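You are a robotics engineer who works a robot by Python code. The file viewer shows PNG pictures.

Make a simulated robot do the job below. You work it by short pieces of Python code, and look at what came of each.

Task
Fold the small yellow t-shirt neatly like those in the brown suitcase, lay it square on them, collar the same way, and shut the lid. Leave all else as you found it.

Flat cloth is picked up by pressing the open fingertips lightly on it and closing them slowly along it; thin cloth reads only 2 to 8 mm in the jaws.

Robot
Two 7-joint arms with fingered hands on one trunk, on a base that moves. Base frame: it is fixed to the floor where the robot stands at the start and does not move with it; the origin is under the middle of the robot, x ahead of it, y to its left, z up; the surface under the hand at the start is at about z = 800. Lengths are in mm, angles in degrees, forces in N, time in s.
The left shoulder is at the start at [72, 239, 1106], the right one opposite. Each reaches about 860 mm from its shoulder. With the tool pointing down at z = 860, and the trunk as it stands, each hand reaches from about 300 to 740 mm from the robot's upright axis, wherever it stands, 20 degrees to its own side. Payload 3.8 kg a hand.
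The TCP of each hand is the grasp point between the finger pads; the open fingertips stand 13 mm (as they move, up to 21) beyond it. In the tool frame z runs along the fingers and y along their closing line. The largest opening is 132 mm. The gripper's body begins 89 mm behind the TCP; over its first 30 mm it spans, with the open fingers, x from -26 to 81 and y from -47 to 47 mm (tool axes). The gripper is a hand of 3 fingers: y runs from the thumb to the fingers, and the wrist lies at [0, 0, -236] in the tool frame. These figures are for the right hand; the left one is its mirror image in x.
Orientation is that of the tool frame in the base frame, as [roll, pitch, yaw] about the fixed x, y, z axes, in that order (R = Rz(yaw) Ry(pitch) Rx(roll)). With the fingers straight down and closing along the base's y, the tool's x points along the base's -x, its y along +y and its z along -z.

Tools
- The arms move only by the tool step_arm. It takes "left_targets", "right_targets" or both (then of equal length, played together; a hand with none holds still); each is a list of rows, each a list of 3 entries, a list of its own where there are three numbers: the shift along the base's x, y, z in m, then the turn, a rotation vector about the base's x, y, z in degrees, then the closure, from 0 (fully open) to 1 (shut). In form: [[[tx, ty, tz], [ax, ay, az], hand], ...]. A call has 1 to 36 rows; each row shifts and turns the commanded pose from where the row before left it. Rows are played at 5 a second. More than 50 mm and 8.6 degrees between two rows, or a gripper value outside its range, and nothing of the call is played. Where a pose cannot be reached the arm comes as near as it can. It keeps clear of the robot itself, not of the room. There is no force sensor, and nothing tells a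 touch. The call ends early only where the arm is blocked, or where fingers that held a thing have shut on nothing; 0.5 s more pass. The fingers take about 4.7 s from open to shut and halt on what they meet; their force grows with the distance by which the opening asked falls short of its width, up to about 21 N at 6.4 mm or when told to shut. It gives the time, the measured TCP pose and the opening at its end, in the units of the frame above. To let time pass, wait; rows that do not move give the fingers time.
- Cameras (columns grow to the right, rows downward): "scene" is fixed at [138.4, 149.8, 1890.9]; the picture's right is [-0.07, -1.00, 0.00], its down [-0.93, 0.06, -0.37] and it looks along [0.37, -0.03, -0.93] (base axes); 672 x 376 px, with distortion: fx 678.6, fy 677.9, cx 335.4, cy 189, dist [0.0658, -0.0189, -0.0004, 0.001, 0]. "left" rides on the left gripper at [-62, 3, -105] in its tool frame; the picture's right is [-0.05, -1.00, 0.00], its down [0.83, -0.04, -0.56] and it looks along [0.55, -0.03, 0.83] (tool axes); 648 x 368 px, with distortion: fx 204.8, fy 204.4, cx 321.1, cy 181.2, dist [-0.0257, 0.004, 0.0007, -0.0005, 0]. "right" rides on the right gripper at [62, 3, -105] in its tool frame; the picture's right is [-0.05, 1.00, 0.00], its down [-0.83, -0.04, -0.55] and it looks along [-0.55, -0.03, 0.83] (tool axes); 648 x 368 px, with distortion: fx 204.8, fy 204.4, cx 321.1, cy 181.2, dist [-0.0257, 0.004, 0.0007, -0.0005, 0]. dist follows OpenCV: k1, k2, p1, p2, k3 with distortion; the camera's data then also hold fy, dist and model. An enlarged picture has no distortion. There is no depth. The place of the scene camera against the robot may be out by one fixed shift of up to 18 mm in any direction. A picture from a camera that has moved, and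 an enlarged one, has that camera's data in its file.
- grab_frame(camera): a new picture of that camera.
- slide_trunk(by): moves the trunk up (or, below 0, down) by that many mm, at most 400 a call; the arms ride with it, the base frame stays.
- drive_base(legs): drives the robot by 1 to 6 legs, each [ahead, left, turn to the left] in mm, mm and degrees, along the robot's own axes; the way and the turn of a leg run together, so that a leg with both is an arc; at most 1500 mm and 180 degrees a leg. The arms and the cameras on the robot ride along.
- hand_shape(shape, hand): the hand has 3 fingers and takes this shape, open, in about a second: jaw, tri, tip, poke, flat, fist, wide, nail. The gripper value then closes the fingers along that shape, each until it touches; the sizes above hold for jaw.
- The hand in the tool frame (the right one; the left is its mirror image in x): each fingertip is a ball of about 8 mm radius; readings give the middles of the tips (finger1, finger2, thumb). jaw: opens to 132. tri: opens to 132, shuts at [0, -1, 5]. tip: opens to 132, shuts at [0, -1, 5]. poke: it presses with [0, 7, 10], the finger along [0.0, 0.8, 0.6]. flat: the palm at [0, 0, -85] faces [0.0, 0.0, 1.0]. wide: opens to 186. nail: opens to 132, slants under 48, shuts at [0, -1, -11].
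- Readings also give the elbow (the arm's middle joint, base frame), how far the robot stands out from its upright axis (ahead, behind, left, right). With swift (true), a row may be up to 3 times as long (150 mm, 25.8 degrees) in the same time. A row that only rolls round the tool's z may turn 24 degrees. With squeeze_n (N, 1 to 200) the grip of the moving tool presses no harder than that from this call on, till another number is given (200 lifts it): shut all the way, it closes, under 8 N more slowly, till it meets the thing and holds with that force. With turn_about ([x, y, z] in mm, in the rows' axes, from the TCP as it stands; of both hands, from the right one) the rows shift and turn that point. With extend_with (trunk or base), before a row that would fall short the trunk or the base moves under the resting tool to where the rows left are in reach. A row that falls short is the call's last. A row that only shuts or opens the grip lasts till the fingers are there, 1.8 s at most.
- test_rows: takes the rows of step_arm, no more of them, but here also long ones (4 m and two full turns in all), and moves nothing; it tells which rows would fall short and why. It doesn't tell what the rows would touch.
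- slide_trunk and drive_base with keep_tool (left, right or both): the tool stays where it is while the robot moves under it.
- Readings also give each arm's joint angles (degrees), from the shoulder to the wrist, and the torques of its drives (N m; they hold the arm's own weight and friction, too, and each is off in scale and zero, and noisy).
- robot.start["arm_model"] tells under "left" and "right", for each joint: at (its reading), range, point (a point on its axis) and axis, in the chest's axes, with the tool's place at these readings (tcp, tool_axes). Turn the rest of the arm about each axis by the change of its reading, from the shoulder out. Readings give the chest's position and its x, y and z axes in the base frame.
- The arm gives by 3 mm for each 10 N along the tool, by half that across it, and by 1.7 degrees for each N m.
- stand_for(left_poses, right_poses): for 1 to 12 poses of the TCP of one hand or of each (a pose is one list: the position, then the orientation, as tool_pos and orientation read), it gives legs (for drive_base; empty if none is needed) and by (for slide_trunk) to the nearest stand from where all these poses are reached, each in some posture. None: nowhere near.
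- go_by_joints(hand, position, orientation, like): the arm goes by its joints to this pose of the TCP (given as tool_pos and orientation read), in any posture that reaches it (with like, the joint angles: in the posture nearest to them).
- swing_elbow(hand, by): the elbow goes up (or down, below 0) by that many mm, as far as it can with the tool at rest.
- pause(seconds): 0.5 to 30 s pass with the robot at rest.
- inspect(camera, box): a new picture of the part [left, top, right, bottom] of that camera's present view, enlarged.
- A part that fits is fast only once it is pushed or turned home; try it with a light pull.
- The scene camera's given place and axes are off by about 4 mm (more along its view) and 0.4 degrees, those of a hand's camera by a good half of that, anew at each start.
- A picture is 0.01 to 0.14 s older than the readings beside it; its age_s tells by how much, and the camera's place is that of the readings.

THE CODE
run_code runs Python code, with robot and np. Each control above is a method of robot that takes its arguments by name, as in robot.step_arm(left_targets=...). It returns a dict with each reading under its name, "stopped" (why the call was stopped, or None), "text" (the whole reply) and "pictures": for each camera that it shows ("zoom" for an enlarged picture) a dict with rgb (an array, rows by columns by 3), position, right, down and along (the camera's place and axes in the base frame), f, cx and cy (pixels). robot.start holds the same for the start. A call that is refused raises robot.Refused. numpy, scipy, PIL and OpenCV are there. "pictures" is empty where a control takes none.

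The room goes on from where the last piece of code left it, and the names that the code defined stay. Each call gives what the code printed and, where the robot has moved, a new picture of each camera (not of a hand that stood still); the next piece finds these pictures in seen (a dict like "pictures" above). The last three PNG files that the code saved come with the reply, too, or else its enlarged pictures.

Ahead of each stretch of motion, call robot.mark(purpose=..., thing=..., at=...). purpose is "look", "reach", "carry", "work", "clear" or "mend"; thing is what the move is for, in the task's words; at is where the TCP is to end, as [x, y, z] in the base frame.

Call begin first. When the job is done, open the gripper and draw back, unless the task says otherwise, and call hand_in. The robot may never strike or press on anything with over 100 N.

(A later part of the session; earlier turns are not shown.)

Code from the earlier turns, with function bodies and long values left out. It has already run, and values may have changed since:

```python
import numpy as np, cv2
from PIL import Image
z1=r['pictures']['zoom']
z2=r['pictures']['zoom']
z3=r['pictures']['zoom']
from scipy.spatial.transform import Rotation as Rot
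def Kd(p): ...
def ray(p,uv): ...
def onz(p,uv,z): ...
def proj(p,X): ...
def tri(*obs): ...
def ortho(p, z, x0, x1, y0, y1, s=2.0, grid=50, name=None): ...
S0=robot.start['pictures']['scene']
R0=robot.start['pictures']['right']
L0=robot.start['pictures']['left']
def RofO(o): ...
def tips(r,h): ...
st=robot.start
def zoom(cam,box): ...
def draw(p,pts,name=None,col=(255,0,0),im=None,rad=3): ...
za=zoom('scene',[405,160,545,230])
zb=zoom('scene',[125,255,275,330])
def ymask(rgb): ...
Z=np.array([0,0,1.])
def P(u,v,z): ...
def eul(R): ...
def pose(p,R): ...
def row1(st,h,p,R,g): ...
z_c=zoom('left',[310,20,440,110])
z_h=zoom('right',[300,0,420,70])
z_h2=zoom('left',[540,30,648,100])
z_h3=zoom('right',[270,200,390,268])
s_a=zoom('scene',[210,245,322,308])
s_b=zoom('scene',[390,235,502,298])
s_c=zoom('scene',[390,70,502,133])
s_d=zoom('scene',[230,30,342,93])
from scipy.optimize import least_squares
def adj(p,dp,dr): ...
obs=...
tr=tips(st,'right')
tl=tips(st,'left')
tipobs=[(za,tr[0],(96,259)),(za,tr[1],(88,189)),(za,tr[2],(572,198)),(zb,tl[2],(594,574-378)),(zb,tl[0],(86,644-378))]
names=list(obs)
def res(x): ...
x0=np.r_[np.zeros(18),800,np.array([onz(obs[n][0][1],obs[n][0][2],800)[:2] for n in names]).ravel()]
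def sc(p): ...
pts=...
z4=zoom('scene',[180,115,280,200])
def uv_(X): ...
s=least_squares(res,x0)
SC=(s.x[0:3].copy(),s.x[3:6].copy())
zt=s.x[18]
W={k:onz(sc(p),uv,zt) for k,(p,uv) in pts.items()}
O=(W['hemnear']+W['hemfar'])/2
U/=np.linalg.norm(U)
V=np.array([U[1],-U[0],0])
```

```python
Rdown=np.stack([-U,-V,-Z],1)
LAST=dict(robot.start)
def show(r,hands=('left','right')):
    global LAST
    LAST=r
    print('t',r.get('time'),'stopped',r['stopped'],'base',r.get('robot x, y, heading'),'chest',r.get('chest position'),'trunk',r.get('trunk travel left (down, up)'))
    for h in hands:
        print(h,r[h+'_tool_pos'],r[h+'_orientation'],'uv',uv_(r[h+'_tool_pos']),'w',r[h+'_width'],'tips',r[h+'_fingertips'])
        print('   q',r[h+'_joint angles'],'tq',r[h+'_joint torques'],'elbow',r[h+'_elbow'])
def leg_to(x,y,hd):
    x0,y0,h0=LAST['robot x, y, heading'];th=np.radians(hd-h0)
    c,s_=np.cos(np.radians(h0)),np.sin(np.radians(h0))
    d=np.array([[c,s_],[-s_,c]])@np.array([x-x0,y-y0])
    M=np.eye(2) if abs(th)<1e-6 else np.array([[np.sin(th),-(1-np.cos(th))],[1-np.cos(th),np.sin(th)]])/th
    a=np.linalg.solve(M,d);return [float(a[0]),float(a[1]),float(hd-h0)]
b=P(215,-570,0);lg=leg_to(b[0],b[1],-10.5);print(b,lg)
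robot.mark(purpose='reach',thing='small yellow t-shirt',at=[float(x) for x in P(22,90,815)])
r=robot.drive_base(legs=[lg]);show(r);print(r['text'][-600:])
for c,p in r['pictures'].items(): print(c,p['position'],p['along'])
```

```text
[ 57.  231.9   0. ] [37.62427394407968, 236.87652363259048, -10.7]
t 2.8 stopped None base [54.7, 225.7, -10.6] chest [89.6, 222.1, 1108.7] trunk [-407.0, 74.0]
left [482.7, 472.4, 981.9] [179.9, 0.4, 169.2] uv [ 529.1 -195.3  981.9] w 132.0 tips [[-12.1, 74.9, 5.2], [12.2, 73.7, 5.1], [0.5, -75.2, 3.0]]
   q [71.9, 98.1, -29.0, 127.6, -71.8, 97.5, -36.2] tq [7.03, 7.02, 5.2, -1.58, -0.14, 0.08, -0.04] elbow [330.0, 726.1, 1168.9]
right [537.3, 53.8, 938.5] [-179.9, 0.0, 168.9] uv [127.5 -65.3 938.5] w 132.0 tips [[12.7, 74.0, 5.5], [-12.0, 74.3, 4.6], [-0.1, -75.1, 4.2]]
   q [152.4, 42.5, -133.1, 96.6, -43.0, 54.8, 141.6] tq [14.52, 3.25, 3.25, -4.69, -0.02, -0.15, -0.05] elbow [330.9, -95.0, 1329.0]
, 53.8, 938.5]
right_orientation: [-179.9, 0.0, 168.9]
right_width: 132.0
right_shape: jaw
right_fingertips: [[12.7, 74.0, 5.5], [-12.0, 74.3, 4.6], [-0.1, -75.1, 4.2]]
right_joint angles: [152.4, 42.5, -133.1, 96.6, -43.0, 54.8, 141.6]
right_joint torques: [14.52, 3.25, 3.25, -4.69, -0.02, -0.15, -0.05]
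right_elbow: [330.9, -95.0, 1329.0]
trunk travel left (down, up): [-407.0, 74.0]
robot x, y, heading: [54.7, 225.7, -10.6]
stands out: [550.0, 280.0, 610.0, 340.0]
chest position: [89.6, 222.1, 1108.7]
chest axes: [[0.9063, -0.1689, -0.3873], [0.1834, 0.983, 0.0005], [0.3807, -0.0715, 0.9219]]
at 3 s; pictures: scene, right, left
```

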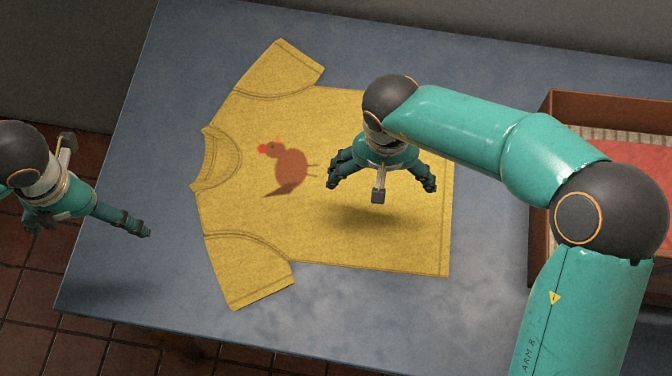

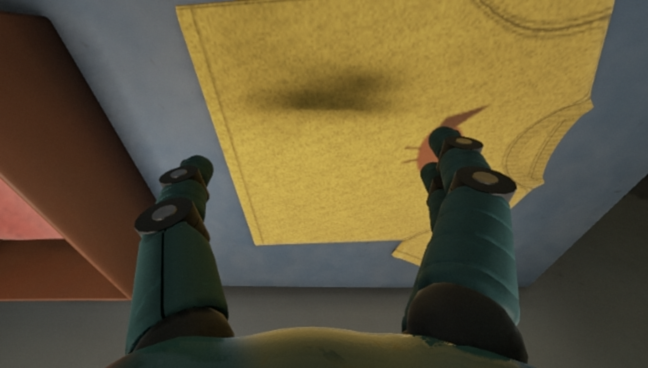

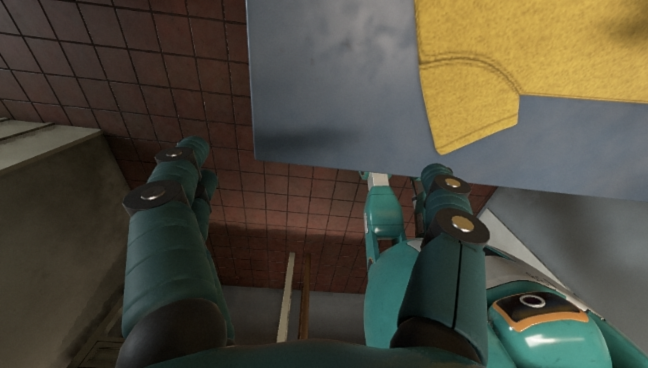

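```python
from scipy.spatial.transform import Slerp
from scipy.interpolate import PchipInterpolator
R1=seen['right'];L1=seen['left'];S1=seen['scene']
outline=np.array([W[k] for k in('hemnear','hemfar','armpitF','cufflowF','cufftopF','neckbaseF','neckF','neckN','neckbaseN','cufftopN','cufflowN','armpitN')])
Image.fromarray(cv2.resize(np.vstack([draw(R1,outline),draw(L1,outline)]),None,fx=1.6,fy=1.6)).save('t.png')
CMD={h:[np.array(LAST[h+'_tool_pos']),RofO(LAST[h+'_orientation']),0.0] for h in('left','right')}
def rot(ax,deg): return Rot.from_rotvec(np.array(ax,float)/np.linalg.norm(ax)*deg,degrees=True).as_matrix()
def ease(n,kind='both'):
    t=np.arange(1,n+1)/n
    if kind=='lin': return t
    if kind=='in': return 0.5*t+0.5*t*t
    if kind=='out': return 1.5*t-0.5*t*t
    return 0.5*t+0.5*(3*t*t-2*t**3)
def seg(a,b,n,kind='both',g=None):
    sl=Slerp([0,1],Rot.from_matrix([a[1],b[1]]))
    return [[a[0]+(b[0]-a[0])*t,sl(min(t,1)).as_matrix(),b[2] if g is None else g] for t in ease(n,kind)]
def spline(keys,ns):
    # keys: poses incl. the start; ns: rows per stretch
    T=np.r_[0,np.cumsum(ns)];pp=PchipInterpolator(T,np.array([k[0] for k in keys]));sl=Slerp(T,Rot.from_matrix([k[1] for k in keys]))
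    out=[]
    for t in range(1,T[-1]+1):
        i=np.searchsorted(T,t);out.append([pp(t),sl(t).as_matrix(),keys[i][2]])
    return out
def torows(start,poses):
    rows=[];p,R=start[0],start[1]
    for q,Q,g in poses:
        rows.append([[float(x) for x in (q-p)/1000],[float(x) for x in Rot.from_matrix(Q@R.T).as_rotvec(degrees=True)],float(g)]);p,R=q,Q
    return rows
def args(L,R):
    a={}
    if L is not None:a['left_targets']=torows(CMD['left'],L)
    if R is not None:a['right_targets']=torows(CMD['right'],R)
    return a
def test(L=None,R=None):
    a=args(L,R)
    for k,v in a.items(): print(k,len(v),'max step',round(max(np.linalg.norm(x[0]) for x in v)*1000,1),round(max(np.linalg.norm(x[1]) for x in v),1))
    r=robot.test_rows(**a);print(r['text']);return r
def go(L=None,R=None,quiet=False,**kw):
    global LAST
    r=robot.step_arm(**args(L,R),**kw)
    for h,ps in(('left',L),('right',R)):
        if ps is not None: CMD[h]=[np.array(ps[-1][0]),np.array(ps[-1][1]),ps[-1][2]]
    LAST=r
    if not quiet or r['stopped']:
        show(r,[h for h,ps in(('left',L),('right',R)) if ps is not None])
        for h,ps in(('left',L),('right',R)):
            if ps is not None: print(h,'err',np.array(r[h+'_tool_pos'])-CMD[h][0],Rot.from_matrix(RofO(r[h+'_orientation'])@CMD[h][1].T).as_rotvec(degrees=True))
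    return r
def tilt(d): return rot(U,-d)@Rdown if (rot(U,-10)@Rdown)[:,2]@V>0 else rot(U,d)@Rdown
print(tilt(30)[:,2]@V)
def keys1(u): return [[P(u,90,850),Rdown,.65],[P(u,90,818),Rdown,.65],[P(u,120,950),tilt(15),1],[P(u,170,1070),tilt(30),1],[P(u,190,1170),tilt(45),1],[P(u,0,1000),tilt(35),1],[P(u,-190,825),tilt(15),1]]
test(keys1(408),keys1(22))
```

```text
0.5000000000000001
left_targets 7 max step 336.9 90.3
right_targets 7 max step 258.3 90.6
every row is in reach
left fingertips at the last pose, as now bent (base frame): [[399.0, 378.0, 801.0], [395.0, 354.0, 801.0], [538.0, 340.0, 840.0]]
right fingertips at the last pose, as now bent (base frame): [[325.0, -26.0, 801.0], [329.0, -2.0, 801.0], [468.0, -40.0, 841.0]]
at 3 s; pictures: scene, t.png
```

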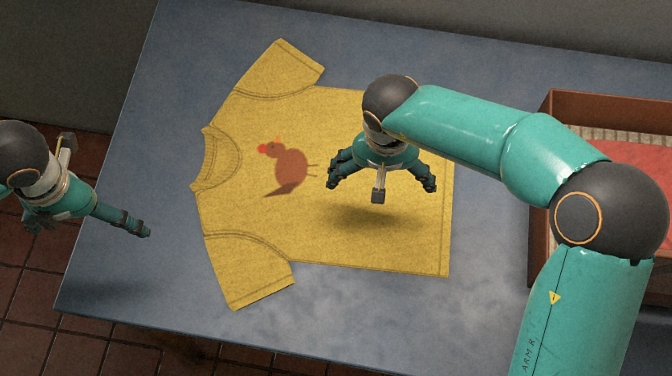

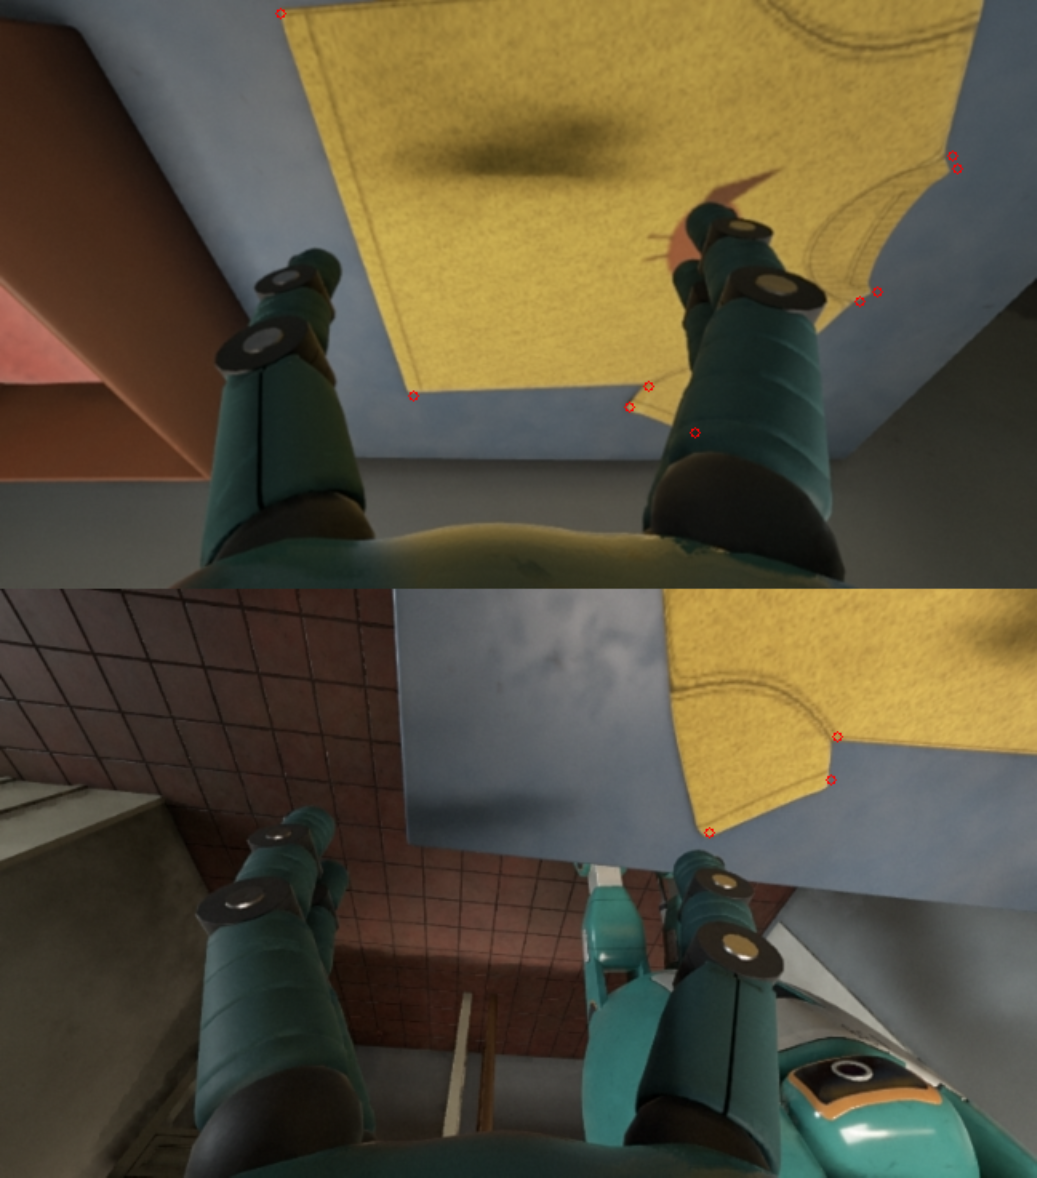

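```python
uL,uR=406,22
robot.mark(purpose='reach',thing='small yellow t-shirt',at=[float(x) for x in P(uR,90,818)])
L=seg(CMD['left'],[P(uL,90,842),Rdown,.65],15);R=seg(CMD['right'],[P(uR,90,842),Rdown,.65],15)
test(L,R)
r=go(L,R)
for h in('left','right'): print(h,uv_(tips(r,h)))
```

```text
left_targets 15 max step 28.4 7.5
right_targets 15 max step 17.6 7.5
every row is in reach
left fingertips at the last pose, as now bent (base frame): [[670.0, 325.0, 837.0], [666.0, 302.0, 837.0], [815.0, 286.0, 838.0]]
right fingertips at the last pose, as now bent (base frame): [[596.0, -76.0, 837.0], [600.0, -52.0, 837.0], [744.0, -91.0, 838.0]]
t 4.9 stopped stopped in row 9 (right hand): the arm was blocked; the commanded pose is now the measured one base [54.7, 225.9, -10.6] chest [88.8, 223.8, 1109.0] trunk [-409.0, 73.0]
left [598.6, 396.8, 917.4] [179.8, 0.3, -150.1] uv [475.9 -67.6 917.4] w 36.3 tips [[-11.8, 18.3, 1.9], [12.7, 18.4, 2.6], [-0.8, -21.8, 1.9]]
   q [82.7, 69.7, -43.7, 104.1, -92.1, 103.2, 2.2] tq [12.53, 6.72, 6.64, 0.57, -0.02, 0.12, -0.12] elbow [438.0, 638.2, 1088.0]
right [597.6, -2.3, 898.4] [-179.9, 0.0, -149.9] uv [ 83.3   4.2 898.4] w 35.3 tips [[12.6, 19.7, 2.2], [-12.2, 19.4, 1.5], [0.3, -21.6, 1.1]]
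   q [134.0, 47.6, -119.4, 81.8, -56.8, 64.3, 95.7] tq [16.03, 4.29, 4.03, -4.38, -0.04, 0.0, -0.23] elbow [360.9, -143.8, 1249.0]
left err [-142.2   97.5   75.4] [  0.4  -0.  -49.6]
right err [-73.2  75.9  56.4] [ -0.1  -0.1 -49.4]
left [[497.5 -70.5 915.6]
 [481.7 -89.2 914.8]
 [459.8 -52.9 915.4]]
right [[ 90.  -18.2 896.2]
 [106.    0.8 896.9]
 [ 66.7  18.  897.3]]
at 5 s; pictures: scene, right, left
```

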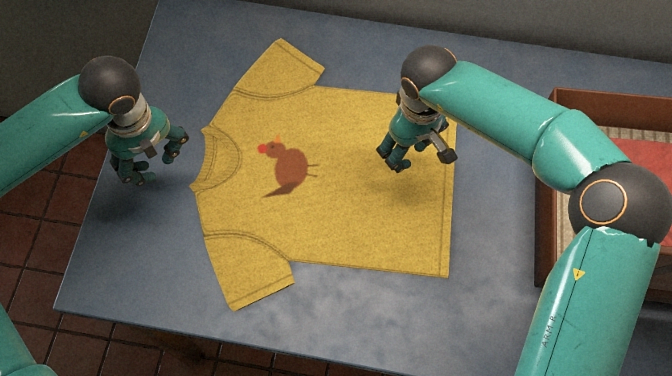

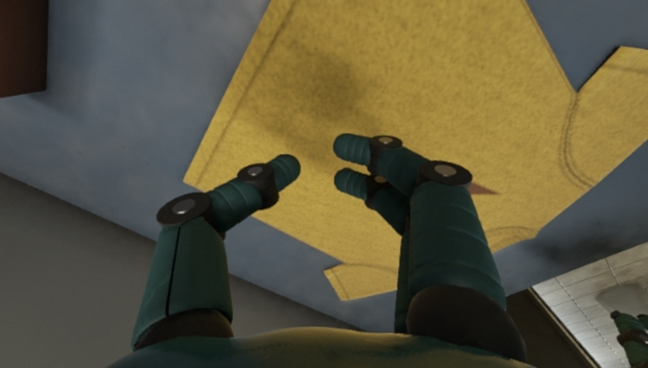

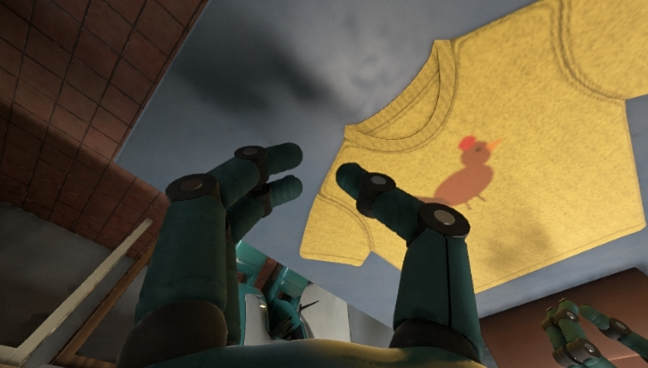

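```python
print(r['text'][:400])
S2=seen['scene'];R2=seen['right'];L2=seen['left']
za2=zoom('scene',[520,200,672,320]);zb2=zoom('scene',[520,80,672,200])
Image.fromarray(np.vstack([np.hstack([z1['rgb'],za2['rgb']]),np.hstack([z2['rgb'],zb2['rgb']])])).save('t.png')
zl=zoom('left',[460,240,648,368]);zr=zoom('right',[0,0,200,120])
Image.fromarray(np.vstack([zl['rgb'],zr['rgb']])).save('t2.png')
```

```text
time: 4.9
left_tool_pos: [598.6, 396.8, 917.4]
left_orientation: [179.8, 0.3, -150.1]
left_width: 36.3
left_shape: jaw
left_fingertips: [[-11.8, 18.3, 1.9], [12.7, 18.4, 2.6], [-0.8, -21.8, 1.9]]
left_joint angles: [82.7, 69.7, -43.7, 104.1, -92.1, 103.2, 2.2]
left_joint torques: [12.53, 6.72, 6.64, 0.57, -0.02, 0.12, -0.12]
left_elbow: [438.0, 638.2, 1088.0]
right_tool_pos: [597.6, -2.3, 898.4]
r
at 5 s; pictures: t.png, t2.png
```

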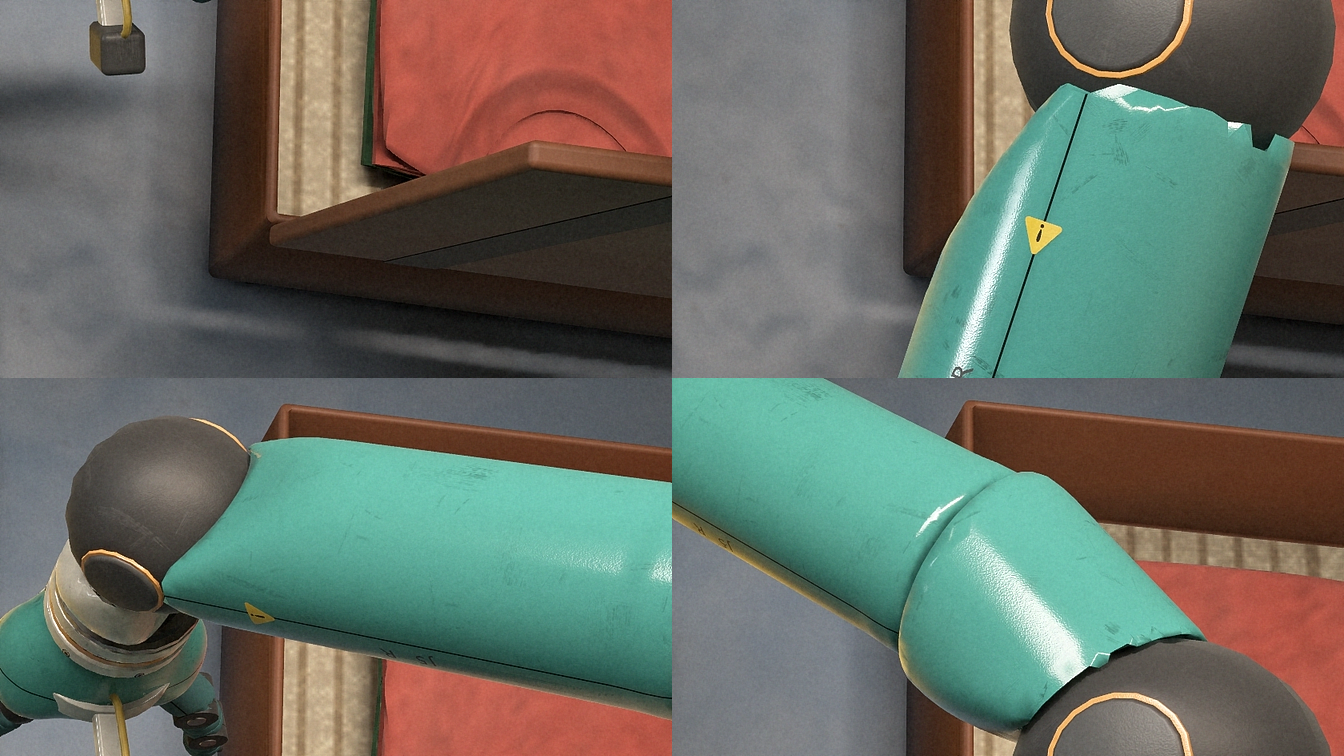

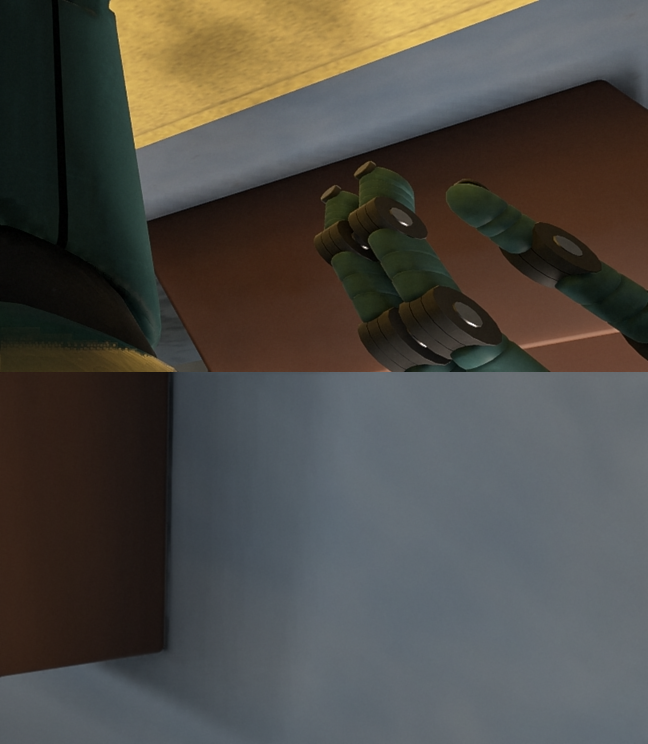

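```python
AM=robot.start['arm_model']
def chest(r): return np.array(r['chest position']),np.array(r['chest axes']).T
def fk(h,q,ch):
    m=AM[h];R=np.eye(3);t=np.zeros(3);pts=[];axs=[]
    for i in range(7):
        p=np.array(m['point'][i]);a=np.array(m['axis'][i]);a/=np.linalg.norm(a)
        pts.append(R@p+t);axs.append(R@a)
        Ri=Rot.from_rotvec(a*(q[i]-m['at'][i]),degrees=True).as_matrix()
        t=R@(p-Ri@p)+t;R=R@Ri
    tcp=R@np.array(m['tcp'])+t;Rt=R@np.array(m['tool_axes']).T
    c,C=ch
    return c+C@tcp,C@Rt,c+np.array(pts)@C.T,np.array(axs)@C.T
def jac(tcp,pts,axs): return np.vstack([np.cross(axs,tcp-pts).T/1000,axs.T])
def swivel(pts,h):
    s,e,w=pts[1],pts[3],pts[5];n=(w-s)/np.linalg.norm(w-s);d=e-s-((e-s)@n)*n
    up=Z-(Z@n)*n;up/=np.linalg.norm(up);out=np.cross(up,n)*(1 if h=='left' else -1)
    return np.degrees(np.arctan2(d@out,d@up))
def ikstep(h,q,ch,p,R,Wt=None,it=8):
    q=np.array(q,float);Wi=np.eye(7) if Wt is None else np.diag(1/np.array(Wt))
    for _ in range(it):
        t,Rt,pts,axs=fk(h,q,ch);e=np.r_[(p-t)/1000,Rot.from_matrix(R@Rt.T).as_rotvec()]
        if np.linalg.norm(e)<1e-5:break
        J=jac(t,pts,axs);q+=np.degrees(Wi@J.T@np.linalg.solve(J@Wi@J.T+1e-5*np.eye(6),e))
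    return q
r2=LAST
for h in('left','right'):
    for rr in(st,r2):
        t,Rt,pts,axs=fk(h,rr[h+'_joint angles'],chest(rr));print(h,t,rr[h+'_tool_pos'],'sh',pts[1],'el',pts[3],rr[h+'_elbow'],'wr',pts[5],'sw',round(swivel(pts,h),1))
    q=np.array(st[h+'_joint angles']);ch=chest(r2);t0,R0_,_,_=fk(h,q,ch);t1,R1_,_,_=fk(h,r2[h+'_joint angles'],ch)
    for p,R,g in seg([t0,R0_,0],[t1,R1_,0],20): q=ikstep(h,q,ch,p,R)
    print(' pinv',q,'real',r2[h+'_joint angles'],'sw',swivel(fk(h,q,ch)[2],h))
for h in('left','right'): CMD[h]=[np.array(r2[h+'_tool_pos']),RofO(r2[h+'_orientation']),.65]
print('case NL',onz(sc(z1),(209,274),800),onz(sc(za2),(903-672,271),800))
print('rim FL',onz(sc(z2),(283,27),900),onz(sc(zb2),(968-672,401-378),900))
print(tri((sc(z1),(530,150)),(dict(sc(z1)),(530,150))) if False else '')
for z in (880,890,900,910): print(z,uv_(onz(sc(z1),(266,224),z)),uv_(onz(sc(z2),(283,27),z)))
for z in (1170,1190,1210): print(z,onz(sc(z1),(528,150),z),uv_(onz(sc(z1),(528,150),z)))
```

```text
left [371.3 318.2 982. ] [371.2, 318.4, 981.5] sh [  72.2  238.6 1106.1] el [ 174.4  539.3 1169. ] [175.1, 538.9, 1169.0] wr [ 369.6  318.1 1218.3] sw 90.3
left [598.6 396.6 917.4] [598.6, 396.8, 917.4] sh [ 175.4  449.3 1108.9] el [ 437.1  638.8 1087.6] [438.0, 638.2, 1088.0] wr [ 598.   395.6 1153.7] sw 101.7
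 pinv [ 82.9  69.8 -44.  104.1 -92.  103.    2.2] real [82.7, 69.7, -43.7, 104.1, -92.1, 103.2, 2.2] sw 101.50453220002012
right [501.9 -83.4 938.5] [501.8, -82.9, 938.5] sh [  72.1 -231.6 1131.5] el [ 325.7 -268.7 1329.2] [325.7, -268.0, 1328.9] wr [ 502.   -82.8 1174.8] sw 34.0
right [597.4  -2.1 897.9] [597.6, -2.3, 898.4] sh [  90.1  -13.1 1126.3] el [ 360.  -142.8 1249.1] [360.9, -143.8, 1249.0] wr [ 597.5   -1.7 1134.2] sw 48.9
 pinv [ 137.3   45.6 -125.5   81.7  -51.5   61.1   93.1] real [134.0, 47.6, -119.4, 81.8, -56.8, 64.3, 95.7] sw 43.1586055034624
case NL [ 391.6 -177.9  800. ] [ 392.4 -189.5  800. ]
rim FL [ 697.5 -245.   900. ] [ 699.4 -252.3  900. ]

880 [-133.4 -160.3  880. ] [-143.  159.  880.]
890 [-130.6 -163.3  890. ] [-140.1  152.8  890. ]
900 [-127.7 -166.3  900. ] [-137.1  146.7  900. ]
910 [-124.9 -169.2  910. ] [-134.2  140.5  910. ]
1170 [ 345.8 -184.2 1170. ] [-141.5 -210.2 1170. ]
1190 [ 340.5 -174.9 1190. ] [-133.3 -217.2 1190. ]
1210 [ 335.1 -165.5 1210. ] [-125.1 -224.2 1210. ]
at 5 s; pictures: none, as the robot has not moved
```

```python
ya=np.radians(-12.2);A=np.array([np.cos(ya),np.sin(ya),0]);B=np.array([-np.sin(ya),np.cos(ya),0])
HNG=np.array([392.4,-189.5,900.]);CW=330;CD=313
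def lid_dist(X,ang=100.5):
    d=np.array([np.cos(np.radians(ang))*A+np.sin(np.radians(ang))*Z])[0];n=np.cross(d,B)
    Y=np.atleast_2d(X)-HNG;s=Y@d;t=-(Y@B);w=Y@n
    return np.sqrt(np.maximum(0,np.maximum(-s,s-CD))**2+np.maximum(0,np.maximum(-t,t-CW))**2+np.maximum(0,np.abs(w)-6)**2)
def box_dist(X):
    Y=np.atleast_2d(X)-HNG;s=Y@A;t=-(Y@B);w=Y[:,2]
    return np.sqrt(np.maximum(0,np.maximum(-s,s-CD))**2+np.maximum(0,np.maximum(-t,t-CW))**2+np.maximum(0,w)**2)
def armpts(pts):
    t=np.linspace(0,1,14)[:,None]
    return np.vstack([pts[1]+(pts[3]-pts[1])*t,pts[3]+(pts[5]-pts[3])*t])
def chest_at(x,y,hd,ref=None):
    ref=st if ref is None else ref
    x0,y0,h0=ref['robot x, y, heading'];c,C=chest(ref)
    if ref is st: x0,y0,h0=0,0,0
    Rz=rot(Z,hd-h0);return np.array([x,y,0])+Rz@(c-np.array([x0,y0,0])),Rz@C
def nullpull(h,q,ch,k):
    rg=np.array(AM[h]['range']);mid=rg.mean(1);hw=(rg[:,1]-rg[:,0])/2;x=(q-mid)/hw
    g=-np.sign(x)*np.maximum(0,np.abs(x)-0.7)
    t,Rt,pts,axs=fk(h,q,ch);J=jac(t,pts,axs);N=np.eye(7)-np.linalg.pinv(J)@J
    return q+k*N@g
def sim(h,q,chs,poses,k=0,every=3,ang=100.5,verbose=True):
    q=np.array(q,float);out=[]
    for i,(p,R,g) in enumerate(poses):
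        ch=chs[i] if isinstance(chs,list) else chs
        if k:q=nullpull(h,q,ch,k)
        q=ikstep(h,q,ch,p,R);t,Rt,pts,axs=fk(h,q,ch);rg=np.array(AM[h]['range'])
        mg=np.minimum(q-rg[:,0],rg[:,1]-q);d=lid_dist(armpts(pts),ang).min();out.append((d,mg.min(),np.linalg.norm(t-p)))
        if verbose and (i%every==0 or i==len(poses)-1): print(i,'uv',uv_(p),'el',pts[3],'sw',round(swivel(pts,h)),'lid',round(d),'q',q.round(),'margin',round(mg.min()),'j',mg.argmin()+1,'err',round(np.linalg.norm(t-p)))
    return q,np.array(out)
# tune k on the move just made
for k in(0,5,10,15,20):
    h='right';q=np.array(st[h+'_joint angles']);ch=chest(r2);t0,R0_,_,_=fk(h,q,ch);t1,R1_,_,_=fk(h,r2[h+'_joint angles'],ch)
    print(k,sim(h,q,ch,seg([t0,R0_,0],[t1,R1_,0],11),k,verbose=False)[0],r2[h+'_joint angles'])
def flip(u,du=110): 
    ks=[[P(u,90,812),Rdown,1],[P(u+du*.3,115,930),tilt(10),1],[P(u+du*.75,160,1070),tilt(28),1],[P(u+du,185,1170),tilt(42),1],[P(u+du,0,1000),tilt(32),1],[P(u+du,-190,822),tilt(15),1]]
    return spline(ks,[6,5,5,8,8])
for ub in(345,385):
  b=P(ub,-570,0);chs=[chest_at(*(np.array([54.7,225.9])+(b[:2]-np.array([54.7,225.9]))*t),-10.5) for t in np.linspace(0,1,6)]
  for h,u in(('right',uR),('left',uL)):
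    print('==',ub,h)
    q,o=sim(h,r2[h+'_joint angles'],chs,[CMD[h]]*6,10,every=9)
    q,o=sim(h,q,chs[-1],seg(CMD[h],[P(u,90,812),Rdown,1],10)+flip(u),10,every=4)
    print('min lid',o[:,0].min())
```

```text
1.1   93.1] [134.0, 47.6, -119.4, 81.8, -56.8, 64.3, 95.7]
5 [ 135.6   46.7 -122.3   81.7  -54.4   62.8   94.5] [134.0, 47.6, -119.4, 81.8, -56.8, 64.3, 95.7]
10 [ 134.    47.6 -119.4   81.8  -56.8   64.3   95.7] [134.0, 47.6, -119.4, 81.8, -56.8, 64.3, 95.7]
15 [ 132.6   48.3 -116.9   81.8  -58.8   65.6   96.6] [134.0, 47.6, -119.4, 81.8, -56.8, 64.3, 95.7]
20 [ 131.4   48.8 -114.7   81.9  -60.5   66.8   97.4] [134.0, 47.6, -119.4, 81.8, -56.8, 64.3, 95.7]
== 345 right
0 uv [ 83.3   4.2 898.4] el [ 358.9 -143.6 1246.5] sw 49 lid 53 q [ 134.   47. -119.   81.  -57.   65.   96.] margin 28 j 3 err 0
5 uv [ 83.3   4.2 898.4] el [ 332.2  -91.9 1239.7] sw 54 lid 91 q [ 131.   64. -120.   85.  -62.   67.   84.] margin 27 j 3 err 0
0 uv [ 79.4   9.7 892.9] el [ 335.   -92.3 1233.2] sw 54 lid 88 q [ 130.   64. -119.   83.  -62.   67.   80.] margin 28 j 3 err 0
4 uv [ 52.6  47.1 855.2] el [ 355.7  -87.8 1190.2] sw 56 lid 92 q [ 120.   60. -113.   69.  -63.   68.   50.] margin 34 j 3 err 0
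8 uv [ 25.9  84.5 817.5] el [ 379.7  -68.3 1140. ] sw 58 lid 116 q [ 111.   53. -108.   50.  -63.   71.   18.] margin 39 j 3 err 0
12 uv [ 35.5  99.3 864.9] el [ 371.1  -74.8 1168.6] sw 60 lid 108 q [ 116.   56. -107.   55.  -65.   69.   19.] margin 40 j 3 err 0
16 uv [ 63.6 122.3 955.7] el [ 360.4  -72.  1214.5] sw 63 lid 108 q [ 125.   58. -106.   60.  -69.   69.   25.] margin 41 j 3 err 0
20 uv [ 104.5  160.  1070. ] el [ 353.9  -52.9 1258.9] sw 65 lid 136 q [ 134.   57. -105.   61.  -75.   66.   30.] margin 36 j 1 err 0
24 uv [ 127.5  183.9 1163.3] el [ 350.4  -32.4 1287. ] sw 67 lid 166 q [ 140.   55. -103.   57.  -79.   64.   32.] margin 30 j 1 err 0
28 uv [ 137.   142.  1131.5] el [ 324.   -63.  1292.4] sw 65 lid 142 q [ 142.   62. -105.   75.  -84.   62.   44.] margin 28 j 1 err 0
32 uv [ 132.5   25.8 1023.9] el [ 272.8 -120.1 1277.2] sw 65 lid 105 q [ 142.   75. -110.  110.  -96.   60.   67.] margin 28 j 1 err 0
36 uv [132.  -70.7 934.2] el [ 259.3 -141.8 1253.3] sw 64 lid 87 q [ 136.   80. -112.  129. -104.   61.   80.] margin 15 j 4 err 0
40 uv [ 132.  -166.   844.7] el [ 270.4 -149.9 1219.4] sw 62 lid 67 q [ 125.   79. -116.  141. -115.   60.   94.] margin 3 j 4 err 0
41 uv [ 132. -190.  822.] el [ 277.  -150.3 1206.9] sw 62 lid 60 q [ 122.   78. -117.  143. -119.   60.   98.] margin 1 j 4 err 0
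min lid 59.78182814826742
== 345 left
0 uv [475.9 -67.6 917.4] el [ 432.3  636.2 1089.9] sw 101 lid 626 q [ 83.  70. -44. 103. -92. 103.   1.] margin 12 j 6 err 0
5 uv [475.9 -67.6 917.4] el [ 507.2  672.  1084.8] sw 103 lid 626 q [ 94.  52. -53. 101. -94. 104.  18.] margin 11 j 6 err 0
0 uv [471.4 -57.5 910.7] el [ 509.2  664.8 1083.9] sw 103 lid 624 q [ 95.  51. -54.  98. -95. 103.  19.] margin 12 j 6 err 0
4 uv [440.9  11.2 864.7] el [ 518.8  604.1 1072.2] sw 102 lid 612 q [  97.   41.  -60.   76. -100.   97.   30.] margin 18 j 6 err 0
8 uv [410.5  79.9 818.7] el [ 511.5  507.5 1066.6] sw 102 lid 607 q [ 102.   24.  -63.   41. -103.   89.   34.] margin 26 j 6 err 0
12 uv [419.5  99.3 864.9] el [ 517.2  522.3 1089.7] sw 101 lid 618 q [ 105.   28.  -63.   46. -104.   89.   39.] margin 26 j 6 err 0
16 uv [447.6 122.3 955.7] el [ 522.   557.3 1133.1] sw 100 lid 645 q [ 110.   36.  -62.   54. -105.   90.   41.] margin 25 j 6 err 0
20 uv [ 488.5  160.  1070. ] el [ 516.5  589.3 1182.4] sw 100 lid 682 q [ 117.   44.  -61.   58. -108.   87.   38.] margin 28 j 6 err 0
24 uv [ 511.5  183.9 1163.3] el [ 507.   596.7 1218.6] sw 101 lid 708 q [ 123.   46.  -60.   55. -112.   83.   35.] margin 32 j 6 err 0
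28 uv [ 521.   142.  1131.5] el [ 504.   649.8 1199.7] sw 99 lid 699 q [ 117.   55.  -59.   74. -111.   86.   44.] margin 29 j 6 err 0
32 uv [ 516.5   25.8 1023.9] el [ 484.6  723.2 1160.5] sw 93 lid 663 q [ 105.   67.  -60.  109. -110.   87.   66.] margin 28 j 6 err 0
36 uv [516.  -70.7 934.2] el [ 470.6  752.6 1133.9] sw 90 lid 654 q [  97.   71.  -62.  127. -110.   87.   79.] margin 17 j 4 err 0
40 uv [ 516.  -166.   844.7] el [ 463.1  764.1 1095.2] sw 88 lid 654 q [  88.   70.  -68.  140. -115.   86.   91.] margin 4 j 4 err 0
41 uv [ 516. -190.  822.] el [ 461.3  765.  1081.8] sw 88 lid 655 q [  85.   70.  -71.  142. -117.   86.   93.] margin 2 j 4 err 0
min lid 607.2497802981601
== 385 right
0 uv [ 83.3   4.2 898.4] el [ 358.9 -143.6 1246.5] sw 49 lid 53 q [ 134.   47. -119.   81.  -57.   65.   96.] margin 28 j 3 err 0
5 uv [ 83.3   4.2 898.4] el [ 324.2  -69.3 1236.1] sw 55 lid 111 q [ 130.   68. -120.   83.  -62.   67.   79.] margin 27 j 3 err 0
0 uv [ 79.4   9.7 892.9] el [ 327.4  -69.4 1229.8] sw 55 lid 109 q [ 129.   68. -119.   82.  -63.   68.   75.] margin 28 j 3 err 0
4 uv [ 52.6  47.1 855.2] el [ 351.5  -62.4 1187.2] sw 56 lid 116 q [ 119.   63. -113.   67.  -63.   69.   45.] margin 34 j 3 err 0
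8 uv [ 25.9  84.5 817.5] el [ 380.2  -39.1 1134.9] sw 57 lid 144 q [ 109.   55. -108.   46.  -62.   72.   12.] margin 39 j 3 err 0
12 uv [ 35.5  99.3 864.9] el [ 370.4  -46.9 1164.5] sw 60 lid 135 q [ 114.   58. -107.   52.  -64.   70.   13.] margin 40 j 3 err 0
16 uv [ 63.6 122.3 955.7] el [ 357.8  -46.5 1211.1] sw 63 lid 133 q [ 123.   61. -106.   58.  -68.   70.   19.] margin 41 j 3 err 0
20 uv [ 104.5  160.  1070. ] el [ 350.2  -30.7 1255.3] sw 67 lid 155 q [ 133.   61. -105.   60.  -74.   66.   26.] margin 37 j 1 err 0
24 uv [ 127.5  183.9 1163.3] el [ 347.1  -12.2 1283.3] sw 68 lid 182 q [ 140.   58. -103.   57.  -78.   64.   28.] margin 30 j 1 err 0
28 uv [ 137.   142.  1131.5] el [ 317.2  -43.4 1287.1] sw 68 lid 156 q [ 141.   66. -105.   76.  -83.   62.   40.] margin 29 j 1 err 0
32 uv [ 132.5   25.8 1023.9] el [ 256.3 -100.9 1267.3] sw 68 lid 119 q [ 141.   81. -110.  110.  -96.   60.   61.] margin 29 j 1 err 0
36 uv [132.  -70.7 934.2] el [ 232.9 -123.5 1242.8] sw 67 lid 110 q [ 135.   87. -113.  129. -103.   60.   73.] margin 15 j 4 err 0
40 uv [ 132.  -166.   844.7] el [ 233.  -134.2 1213.8] sw 63 lid 106 q [ 124.   88. -117.  141. -115.   59.   85.] margin 3 j 4 err 0
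41 uv [ 132. -190.  822.] el [ 237.2 -135.5 1204. ] sw 62 lid 102 q [ 121.   87. -118.  143. -119.   58.   88.] margin 1 j 4 err 0
min lid 102.2032843600934
== 385 left
0 uv [475.9 -67.6 917.4] el [ 432.3  636.2 1089.9] sw 101 lid 626 q [ 83.  70. -44. 103. -92. 103.   1.] margin 12 j 6 err 0
5 uv [475.9 -67.6 917.4] el [ 523.   676.5 1084.1] sw 104 lid 626 q [ 97.  47. -54.  98. -95. 104.  21.] margin 11 j 6 err 0
0 uv [471.4 -57.5 910.7] el [ 524.2  669.6 1083.6] sw 103 lid 624 q [ 97.  45. -56.  95. -96. 103.  22.] margin 12 j 6 err 0
4 uv [440.9  11.2 864.7] el [ 527.4  609.1 1074.1] sw 102 lid 612 q [ 100.   35.  -61.   72. -101.   96.   32.] margin 19 j 6 err 0
8 uv [410.5  79.9 818.7] el [ 505.8  500.6 1073.1] sw 102 lid 607 q [ 105.   16.  -64.   31. -103.   88.   33.] margin 27 j 6 err 0
12 uv [419.5  99.3 864.9] el [ 445.5  396.8 1122.5] sw -80 lid 581 q [ 119.   -2.  -63.  -16. -100.   82.   11.] margin -18 j 4 err 0
16 uv [447.6 122.3 955.7] el [ 429.7  385.3 1169.8] sw -82 lid 570 q [ 128.   -3.  -64.  -27. -100.   80.    3.] margin -29 j 4 err 0
20 uv [ 488.5  160.  1070. ] el [ 422.7  393.1 1218.3] sw -84 lid 577 q [136.   1. -66. -32. -99.  75.  -4.] margin -34 j 4 err 0
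24 uv [ 511.5  183.9 1163.3] el [ 421.8  409.1 1252. ] sw -85 lid 594 q [142.   6. -68. -30. -98.  71.  -5.] margin -32 j 4 err 0
28 uv [ 521.   142.  1131.5] el [ 384.3  372.2 1246.1] sw -83 lid 552 q [145.  -3. -65. -51. -95.  69. -17.] margin -53 j 4 err 0
32 uv [ 516.5   25.8 1023.9] el [ 300.4  315.3 1209.6] sw -82 lid 492 q [148. -22. -57. -85. -86.  65. -34.] margin -87 j 4 err 0
36 uv [516.  -70.7 934.2] el [ 250.7  297.  1178.4] sw -82 lid 481 q [ 149.  -34.  -49. -103.  -80.   65.  -42.] margin -105 j 4 err 0
40 uv [ 516.  -166.   844.7] el [ 212.   290.3 1147.6] sw -79 lid 485 q [ 148.  -43.  -37. -115.  -72.   62.  -47.] margin -117 j 4 err 0
41 uv [ 516. -190.  822.] el [ 203.9  289.9 1140. ] sw -77 lid 487 q [ 147.  -46.  -33. -116.  -69.   61.  -48.] margin -118 j 4 err 0
min lid 480.67140549172655
at 5 s; pictures: none, as the robot has not moved
```

```python
def C_(a,t,z): return np.array([HNG[0],HNG[1],0])+a*A-t*B+z*Z
def at_(X): Y=np.array(X)-HNG;return np.array([Y@A,-(Y@B),np.array(X)[...,2]]).T
def family(h,q0,ch,p,R,n=60,step=4):
    q=np.array(q0,float);t0,R0_,_,_=fk(h,q,ch)
    for pp,RR,g in seg([t0,R0_,0],[p,R,0],25): q=ikstep(h,nullpull(h,q,ch,10),ch,pp,RR)
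    out=[];rg=np.array(AM[h]['range'])
    for sg in(1,-1):
        qq=q.copy();prev=None
        for i in range(n):
            t,Rt,pts,axs=fk(h,qq,ch);nv=np.linalg.svd(jac(t,pts,axs))[2][-1]
            if prev is None: nv=nv*sg
            elif nv@prev<0: nv=-nv
            prev=nv;mg=np.minimum(qq-rg[:,0],rg[:,1]-qq)
            out.append((swivel(pts,h),lid_dist(armpts(pts)).min(),mg.min(),mg.argmin()+1,np.linalg.norm(t-p),qq.copy(),pts[3]))
            qq=ikstep(h,qq+step*nv,ch,p,R)
    return sorted(out,key=lambda x:x[0])
Rc=np.stack([-B,-A,-Z],1)
qR=[125,70,-112,100,-85,65,70];qL=[125,70,-112,100,-85,65,70]
for ab in(-310,-370):
  b=C_(ab,165,0);ch=chest_at(b[0],b[1],-12.2)
  for a,z in((80,850),(170,950),(265,1050),(265,1130)):
    f=family('right',qR,ch,C_(a,233,z),Rc)
    print('base',ab,'tcp',a,z)
    for sw in(20,40,60,80,100):
        e=min(f,key=lambda x:abs(x[0]-sw));print('   sw',round(e[0]),'lid',round(e[1]),'margin',round(e[2]),'j',e[3],'err',round(e[4]),'el',at_(e[6]))
```

```text
base -310 tcp 80 850
   sw 19 lid 78 margin 4 j 3 err 0 el [   4.4  365.2 1343.7]
   sw 39 lid 94 margin 19 j 3 err 0 el [  35.5  436.8 1300.6]
   sw 60 lid 107 margin 23 j 4 err 0 el [  56.5  494.2 1230.2]
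   sw 80 lid 105 margin 23 j 4 err 0 el [  63.9  525.7 1145.6]
   sw 100 lid 97 margin 18 j 6 err 0 el [  57.3  529.3 1052.9]
base -310 tcp 170 950
   sw 19 lid 97 margin 2 j 3 err 0 el [ -15.5  383.5 1366.4]
   sw 41 lid 106 margin 19 j 1 err 0 el [  16.   448.3 1325.5]
   sw 61 lid 120 margin 34 j 1 err 0 el [  42.1  491.6 1265.4]
   sw 80 lid 129 margin 27 j 6 err 0 el [  61.8  511.8 1192. ]
   sw 99 lid 128 margin 12 j 6 err 0 el [  72.2  507.7 1119.7]
base -310 tcp 265 1050
   sw 20 lid 79 margin 4 j 3 err 0 el [   5.   369.4 1343.6]
   sw 40 lid 85 margin 20 j 1 err 0 el [  26.1  410.1 1318.5]
   sw 61 lid 92 margin 27 j 6 err 0 el [  47.5  438.3 1279.7]
   sw 81 lid 97 margin 16 j 6 err 0 el [  66.9  450.4 1231.9]
   sw 101 lid 94 margin 4 j 6 err 0 el [  81.7  444.5 1180.7]
base -310 tcp 265 1130
   sw 20 lid 83 margin 4 j 3 err 0 el [  -4.7  361.7 1353.3]
   sw 39 lid 83 margin 16 j 1 err 0 el [  12.9  391.2 1336. ]
   sw 60 lid 83 margin 17 j 6 err 0 el [  34.7  414.  1305.5]
   sw 79 lid 83 margin 9 j 6 err 0 el [  53.1  422.2 1272.6]
   sw 100 lid 79 margin -1 j 6 err 0 el [  70.6  416.8 1232.6]
base -370 tcp 80 850
   sw 19 lid 62 margin 3 j 3 err 0 el [ -39.8  368.3 1324.7]
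   sw 39 lid 76 margin 19 j 3 err 0 el [ -15.   435.4 1285. ]
   sw 60 lid 85 margin 35 j 4 err 0 el [   1.7  488.5 1220.6]
   sw 80 lid 84 margin 35 j 4 err 0 el [   7.5  517.9 1141.1]
   sw 101 lid 76 margin 18 j 6 err 0 el [   1.5  519.8 1053.9]
base -370 tcp 170 950
   sw 19 lid 104 margin 2 j 3 err 0 el [ -47.9  373.3 1335.7]
   sw 40 lid 108 margin 21 j 3 err 0 el [ -24.8  427.9 1302.8]
   sw 61 lid 121 margin 37 j 1 err 0 el [  -3.5  468.4 1249. ]
   sw 80 lid 131 margin 27 j 6 err 0 el [  10.9  486.3 1189.7]
   sw 99 lid 129 margin 13 j 6 err 0 el [  19.4  484.  1124.8]
base -370 tcp 265 1050
   sw 21 lid 46 margin 5 j 3 err 0 el [ -13.7  341.4 1277. ]
   sw 40 lid 49 margin 24 j 3 err 0 el [  -4.3  361.4 1264.9]
   sw 59 lid 52 margin 20 j 6 err 0 el [   5.3  375.9 1246.1]
   sw 79 lid 56 margin 14 j 6 err 0 el [  14.1  383.  1222.9]
   sw 101 lid 55 margin 7 j 6 err 0 el [  21.6  380.8 1194.7]
base -370 tcp 265 1130
   sw 36 lid 56 margin 16 j 6 err 17 el [ -18.8  344.7 1287.6]
   sw 40 lid 29 margin 9 j 6 err 10 el [ -10.1  322.6 1261.2]
   sw 59 lid 90 margin 17 j 6 err 43 el [ -19.   402.2 1296.2]
   sw 84 lid 68 margin 6 j 6 err 28 el [   1.   393.4 1258.1]
   sw 98 lid 46 margin 1 j 6 err 18 el [   5.9  368.  1242.7]
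at 5 s; pictures: none, as the robot has not moved
```

```python
def ikstep(h,q,ch,p,R,Wt=None,it=10):
    q=np.array(q,float)
    for _ in range(it):
        t,Rt,pts,axs=fk(h,q,ch);e=np.r_[(p-t)/1000,Rot.from_matrix(R@Rt.T).as_rotvec()]
        if np.linalg.norm(e)<1e-5:break
        J=jac(t,pts,axs);dq=np.degrees(J.T@np.linalg.solve(J@J.T+1e-4*np.eye(6),e));dq*=min(1,6/np.abs(dq).max());q+=dq;q[3]=max(q[3],6)
    return q
def flip(u,du,vf): 
    ks=[[P(u,90,812),Rdown,1],[P(u+du*.3,105,930),tilt(10),1],[P(u+du*.75,140,1070),tilt(28),1],[P(u+du,vf+375,1170),tilt(40),1],[P(u+du,vf+185,1000),tilt(27),1],[P(u+du,vf,822),tilt(8),1]]
    return spline(ks,[6,5,5,8,8])
Rh=np.stack([V,-U,-Z],1)
du=110;vf=-205
for ub,vb,hd in((385,-540,-10.5),(400,-535,-14)):
  b=P(ub,vb,0);chs=[chest_at(*(np.array([54.7,225.9])+(b[:2]-np.array([54.7,225.9]))*t),-10.5+(hd+10.5)*t) for t in np.linspace(0,1,6)]
  for h,u in(('right',uR),('left',uL)):
    print('==',ub,h)
    q,o=sim(h,r2[h+'_joint angles'],chs,[CMD[h]]*6,10,verbose=False)
    ps=seg(CMD[h],[P(u,90,812),Rdown,1],10)+flip(u,du,vf)
    a=[P(du+(20 if h=='right' else 335),vf+(245 if h=='right' else 330),812),Rdown,1]
    ps+=seg(ps[-1],a,8)
    e=[P(du+(20 if h=='right' else 335),vf+(115 if h=='right' else 30),825),Rdown,1];ps+=seg(a,e,8)
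    a=[P(du+10,vf+(155 if h=='right' else 25),815),Rh,1];ps+=seg(e,a,12)
    m=[P(du+220,vf+(155 if h=='right' else 25),1000),Rh,1];e=[P(du+425,vf+(155 if h=='right' else 25),830),Rh,1];ps+=spline([a,m,e],[8,8])
    q,o=sim(h,q,chs[-1],ps,10,verbose=False)
    for n,i0,i1 in(('reach',0,10),('lift',10,26),('lay',26,42),('reach2',42,50),('fold2',50,58),('reach3',58,70),('fold3',70,86)): print('  ',n,'lid',round(o[i0:i1,0].min()),'margin',round(o[i0:i1,1].min()),'err',round(o[i0:i1,2].max()))
    print(q)
```

```text
== 385 right
   reach lid 91 margin 26 err 0
   lift lid 99 margin 27 err 0
   lay lid 81 margin -3 err 0
   reach2 lid 60 margin 2 err 0
   fold2 lid 61 margin 28 err 0
   reach3 lid 61 margin 28 err 0
   fold3 lid 72 margin 32 err 0
[123.    9.4 -97.8  60.  -71.   72.3 -17.6]
== 385 left
   reach lid 607 margin 12 err 0
   lift lid 609 margin 22 err 0
   lay lid 653 margin 1 err 0
   reach2 lid 631 margin 7 err 0
   fold2 lid 583 margin 20 err 0
   reach3 lid 258 margin -7 err 0
   fold3 lid 284 margin -21 err 0
[ 90.3  65.5 -70.3 133.3 -97.8  86.1 178.3]
== 400 right
   reach lid 103 margin 27 err 0
   lift lid 112 margin 28 err 0
   lay lid 100 margin -1 err 0
   reach2 lid 74 margin 4 err 0
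   fold2 lid 74 margin 30 err 0
   reach3 lid 74 margin 31 err 0
   fold3 lid 83 margin 31 err 0
[123.7   7.5 -97.8  60.1 -70.8  72.2 -19.1]
== 400 left
   reach lid 607 margin 12 err 0
   lift lid 609 margin 21 err 0
   lay lid 653 margin -1 err 0
   reach2 lid 631 margin 5 err 0
   fold2 lid 583 margin 17 err 0
   reach3 lid 258 margin -9 err 0
   fold3 lid 284 margin -25 err 0
[ 90.2  67.2 -71.  136.5 -98.1  85.4 183.4]
at 5 s; pictures: none, as the robot has not moved
```

```python
def whole(ub,vb,hd,du,vf):
  b=P(ub,vb,0);chs=[chest_at(*(np.array([54.7,225.9])+(b[:2]-np.array([54.7,225.9]))*t),-10.5+(hd+10.5)*t) for t in np.linspace(0,1,6)]
  txt=''
  for h,u in(('right',uR),('left',uL)):
    q,o=sim(h,r2[h+'_joint angles'],chs,[CMD[h]]*6,10,verbose=False)
    ps=seg(CMD[h],[P(u,90,812),Rdown,1],10)+flip(u,du,vf)
    a=[P(du+(20 if h=='right' else 335),vf+(245 if h=='right' else 330),812),Rdown,1]
    ps+=seg(ps[-1],a,8)
    e=[P(du+(20 if h=='right' else 335),vf+(115 if h=='right' else 30),825),Rdown,1];ps+=seg(a,e,8)
    a=[P(du+10,vf+(155 if h=='right' else 25),815),Rh,1];ps+=seg(e,a,12)
    m=[P(du+220,vf+(155 if h=='right' else 25),1000),Rh,1];e=[P(du+425,vf+(155 if h=='right' else 25),830),Rh,1];ps+=spline([a,m,e],[8,8])
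    q,o=sim(h,q,chs[-1],ps,10,verbose=False)
    txt+='\n   '+h[0]
    for n,i0,i1 in(('reach',0,10),('lift',10,26),('lay',26,42),('r2',42,50),('f2',50,58),('r3',58,70),('f3',70,86)): txt+=' | %s %s m%d e%d'%(n,('L%d'%o[i0:i1,0].min()) if h=='right' else '',o[i0:i1,1].min(),o[i0:i1,2].max())
  print(ub,vb,hd,du,vf,txt)
for a_ in((400,-545,-10.5,135,-190),(440,-535,-10.5,135,-180),(440,-520,-10.5,135,-165),(440,-530,-18,135,-175),(400,-545,-18,135,-190)): whole(*a_)
print(uv_(onz(sc(S1),(54,310),800)),uv_(onz(sc(S1),(158,0),800)),uv_(onz(sc(S1),(260,2),800)),uv_(onz(sc(S1),(600,50),800)))
```

```text
400 -545 -10.5 135 -190 
   r | reach L102 m25 e0 | lift L114 m28 e0 | lay L79 m1 e0 | r2 L74 m5 e0 | f2 L85 m32 e0 | r3 L85 m32 e0 | f3 L100 m28 e0
   l | reach  m11 e0 | lift  m22 e0 | lay  m4 e0 | r2  m10 e11 | f2  m22 e0 | r3  m-4 e0 | f3  m-17 e0
440 -535 -10.5 135 -180 
   r | reach L123 m24 e0 | lift L134 m29 e0 | lay L115 m1 e0 | r2 L100 m6 e0 | f2 L106 m33 e0 | r3 L106 m33 e0 | f3 L119 m31 e0
   l | reach  m11 e0 | lift  m22 e0 | lay  m7 e0 | r2  m4 e22 | f2  m-84 e701 | r3  m-213 e1285 | f3  m-311 e1270
440 -520 -10.5 135 -165 
   r | reach L115 m23 e0 | lift L124 m30 e0 | lay L102 m1 e0 | r2 L92 m6 e0 | f2 L103 m33 e0 | r3 L103 m33 e0 | f3 L119 m31 e0
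   l | reach  m11 e0 | lift  m21 e0 | lay  m7 e0 | r2  m4 e22 | f2  m-83 e709 | r3  m-211 e1291 | f3  m-147 e141
440 -530 -18 135 -175 
   r | reach L133 m29 e0 | lift L149 m30 e0 | lay L120 m7 e0 | r2 L110 m12 e0 | f2 L118 m38 e0 | r3 L118 m38 e0 | f3 L131 m24 e0
   l | reach  m11 e0 | lift  m20 e0 | lay  m1 e0 | r2  m7 e0 | f2  m19 e0 | r3  m-5 e0 | f3  m-22 e0
400 -545 -18 135 -190 
   r | reach L116 m30 e0 | lift L135 m29 e0 | lay L95 m7 e0 | r2 L90 m12 e0 | f2 L99 m38 e0 | r3 L99 m38 e0 | f3 L113 m11 e0
   l | reach  m11 e0 | lift  m20 e0 | lay  m-2 e0 | r2  m4 e0 | f2  m15 e0 | r3  m-11 e0 | f3  m-23 e0
[ 622.8 -286.9  800. ] [582.5 319.9 800. ] [387.8 338.4 800. ] [-255.4  299.2  800. ]
at 5 s; pictures: none, as the robot has not moved
```

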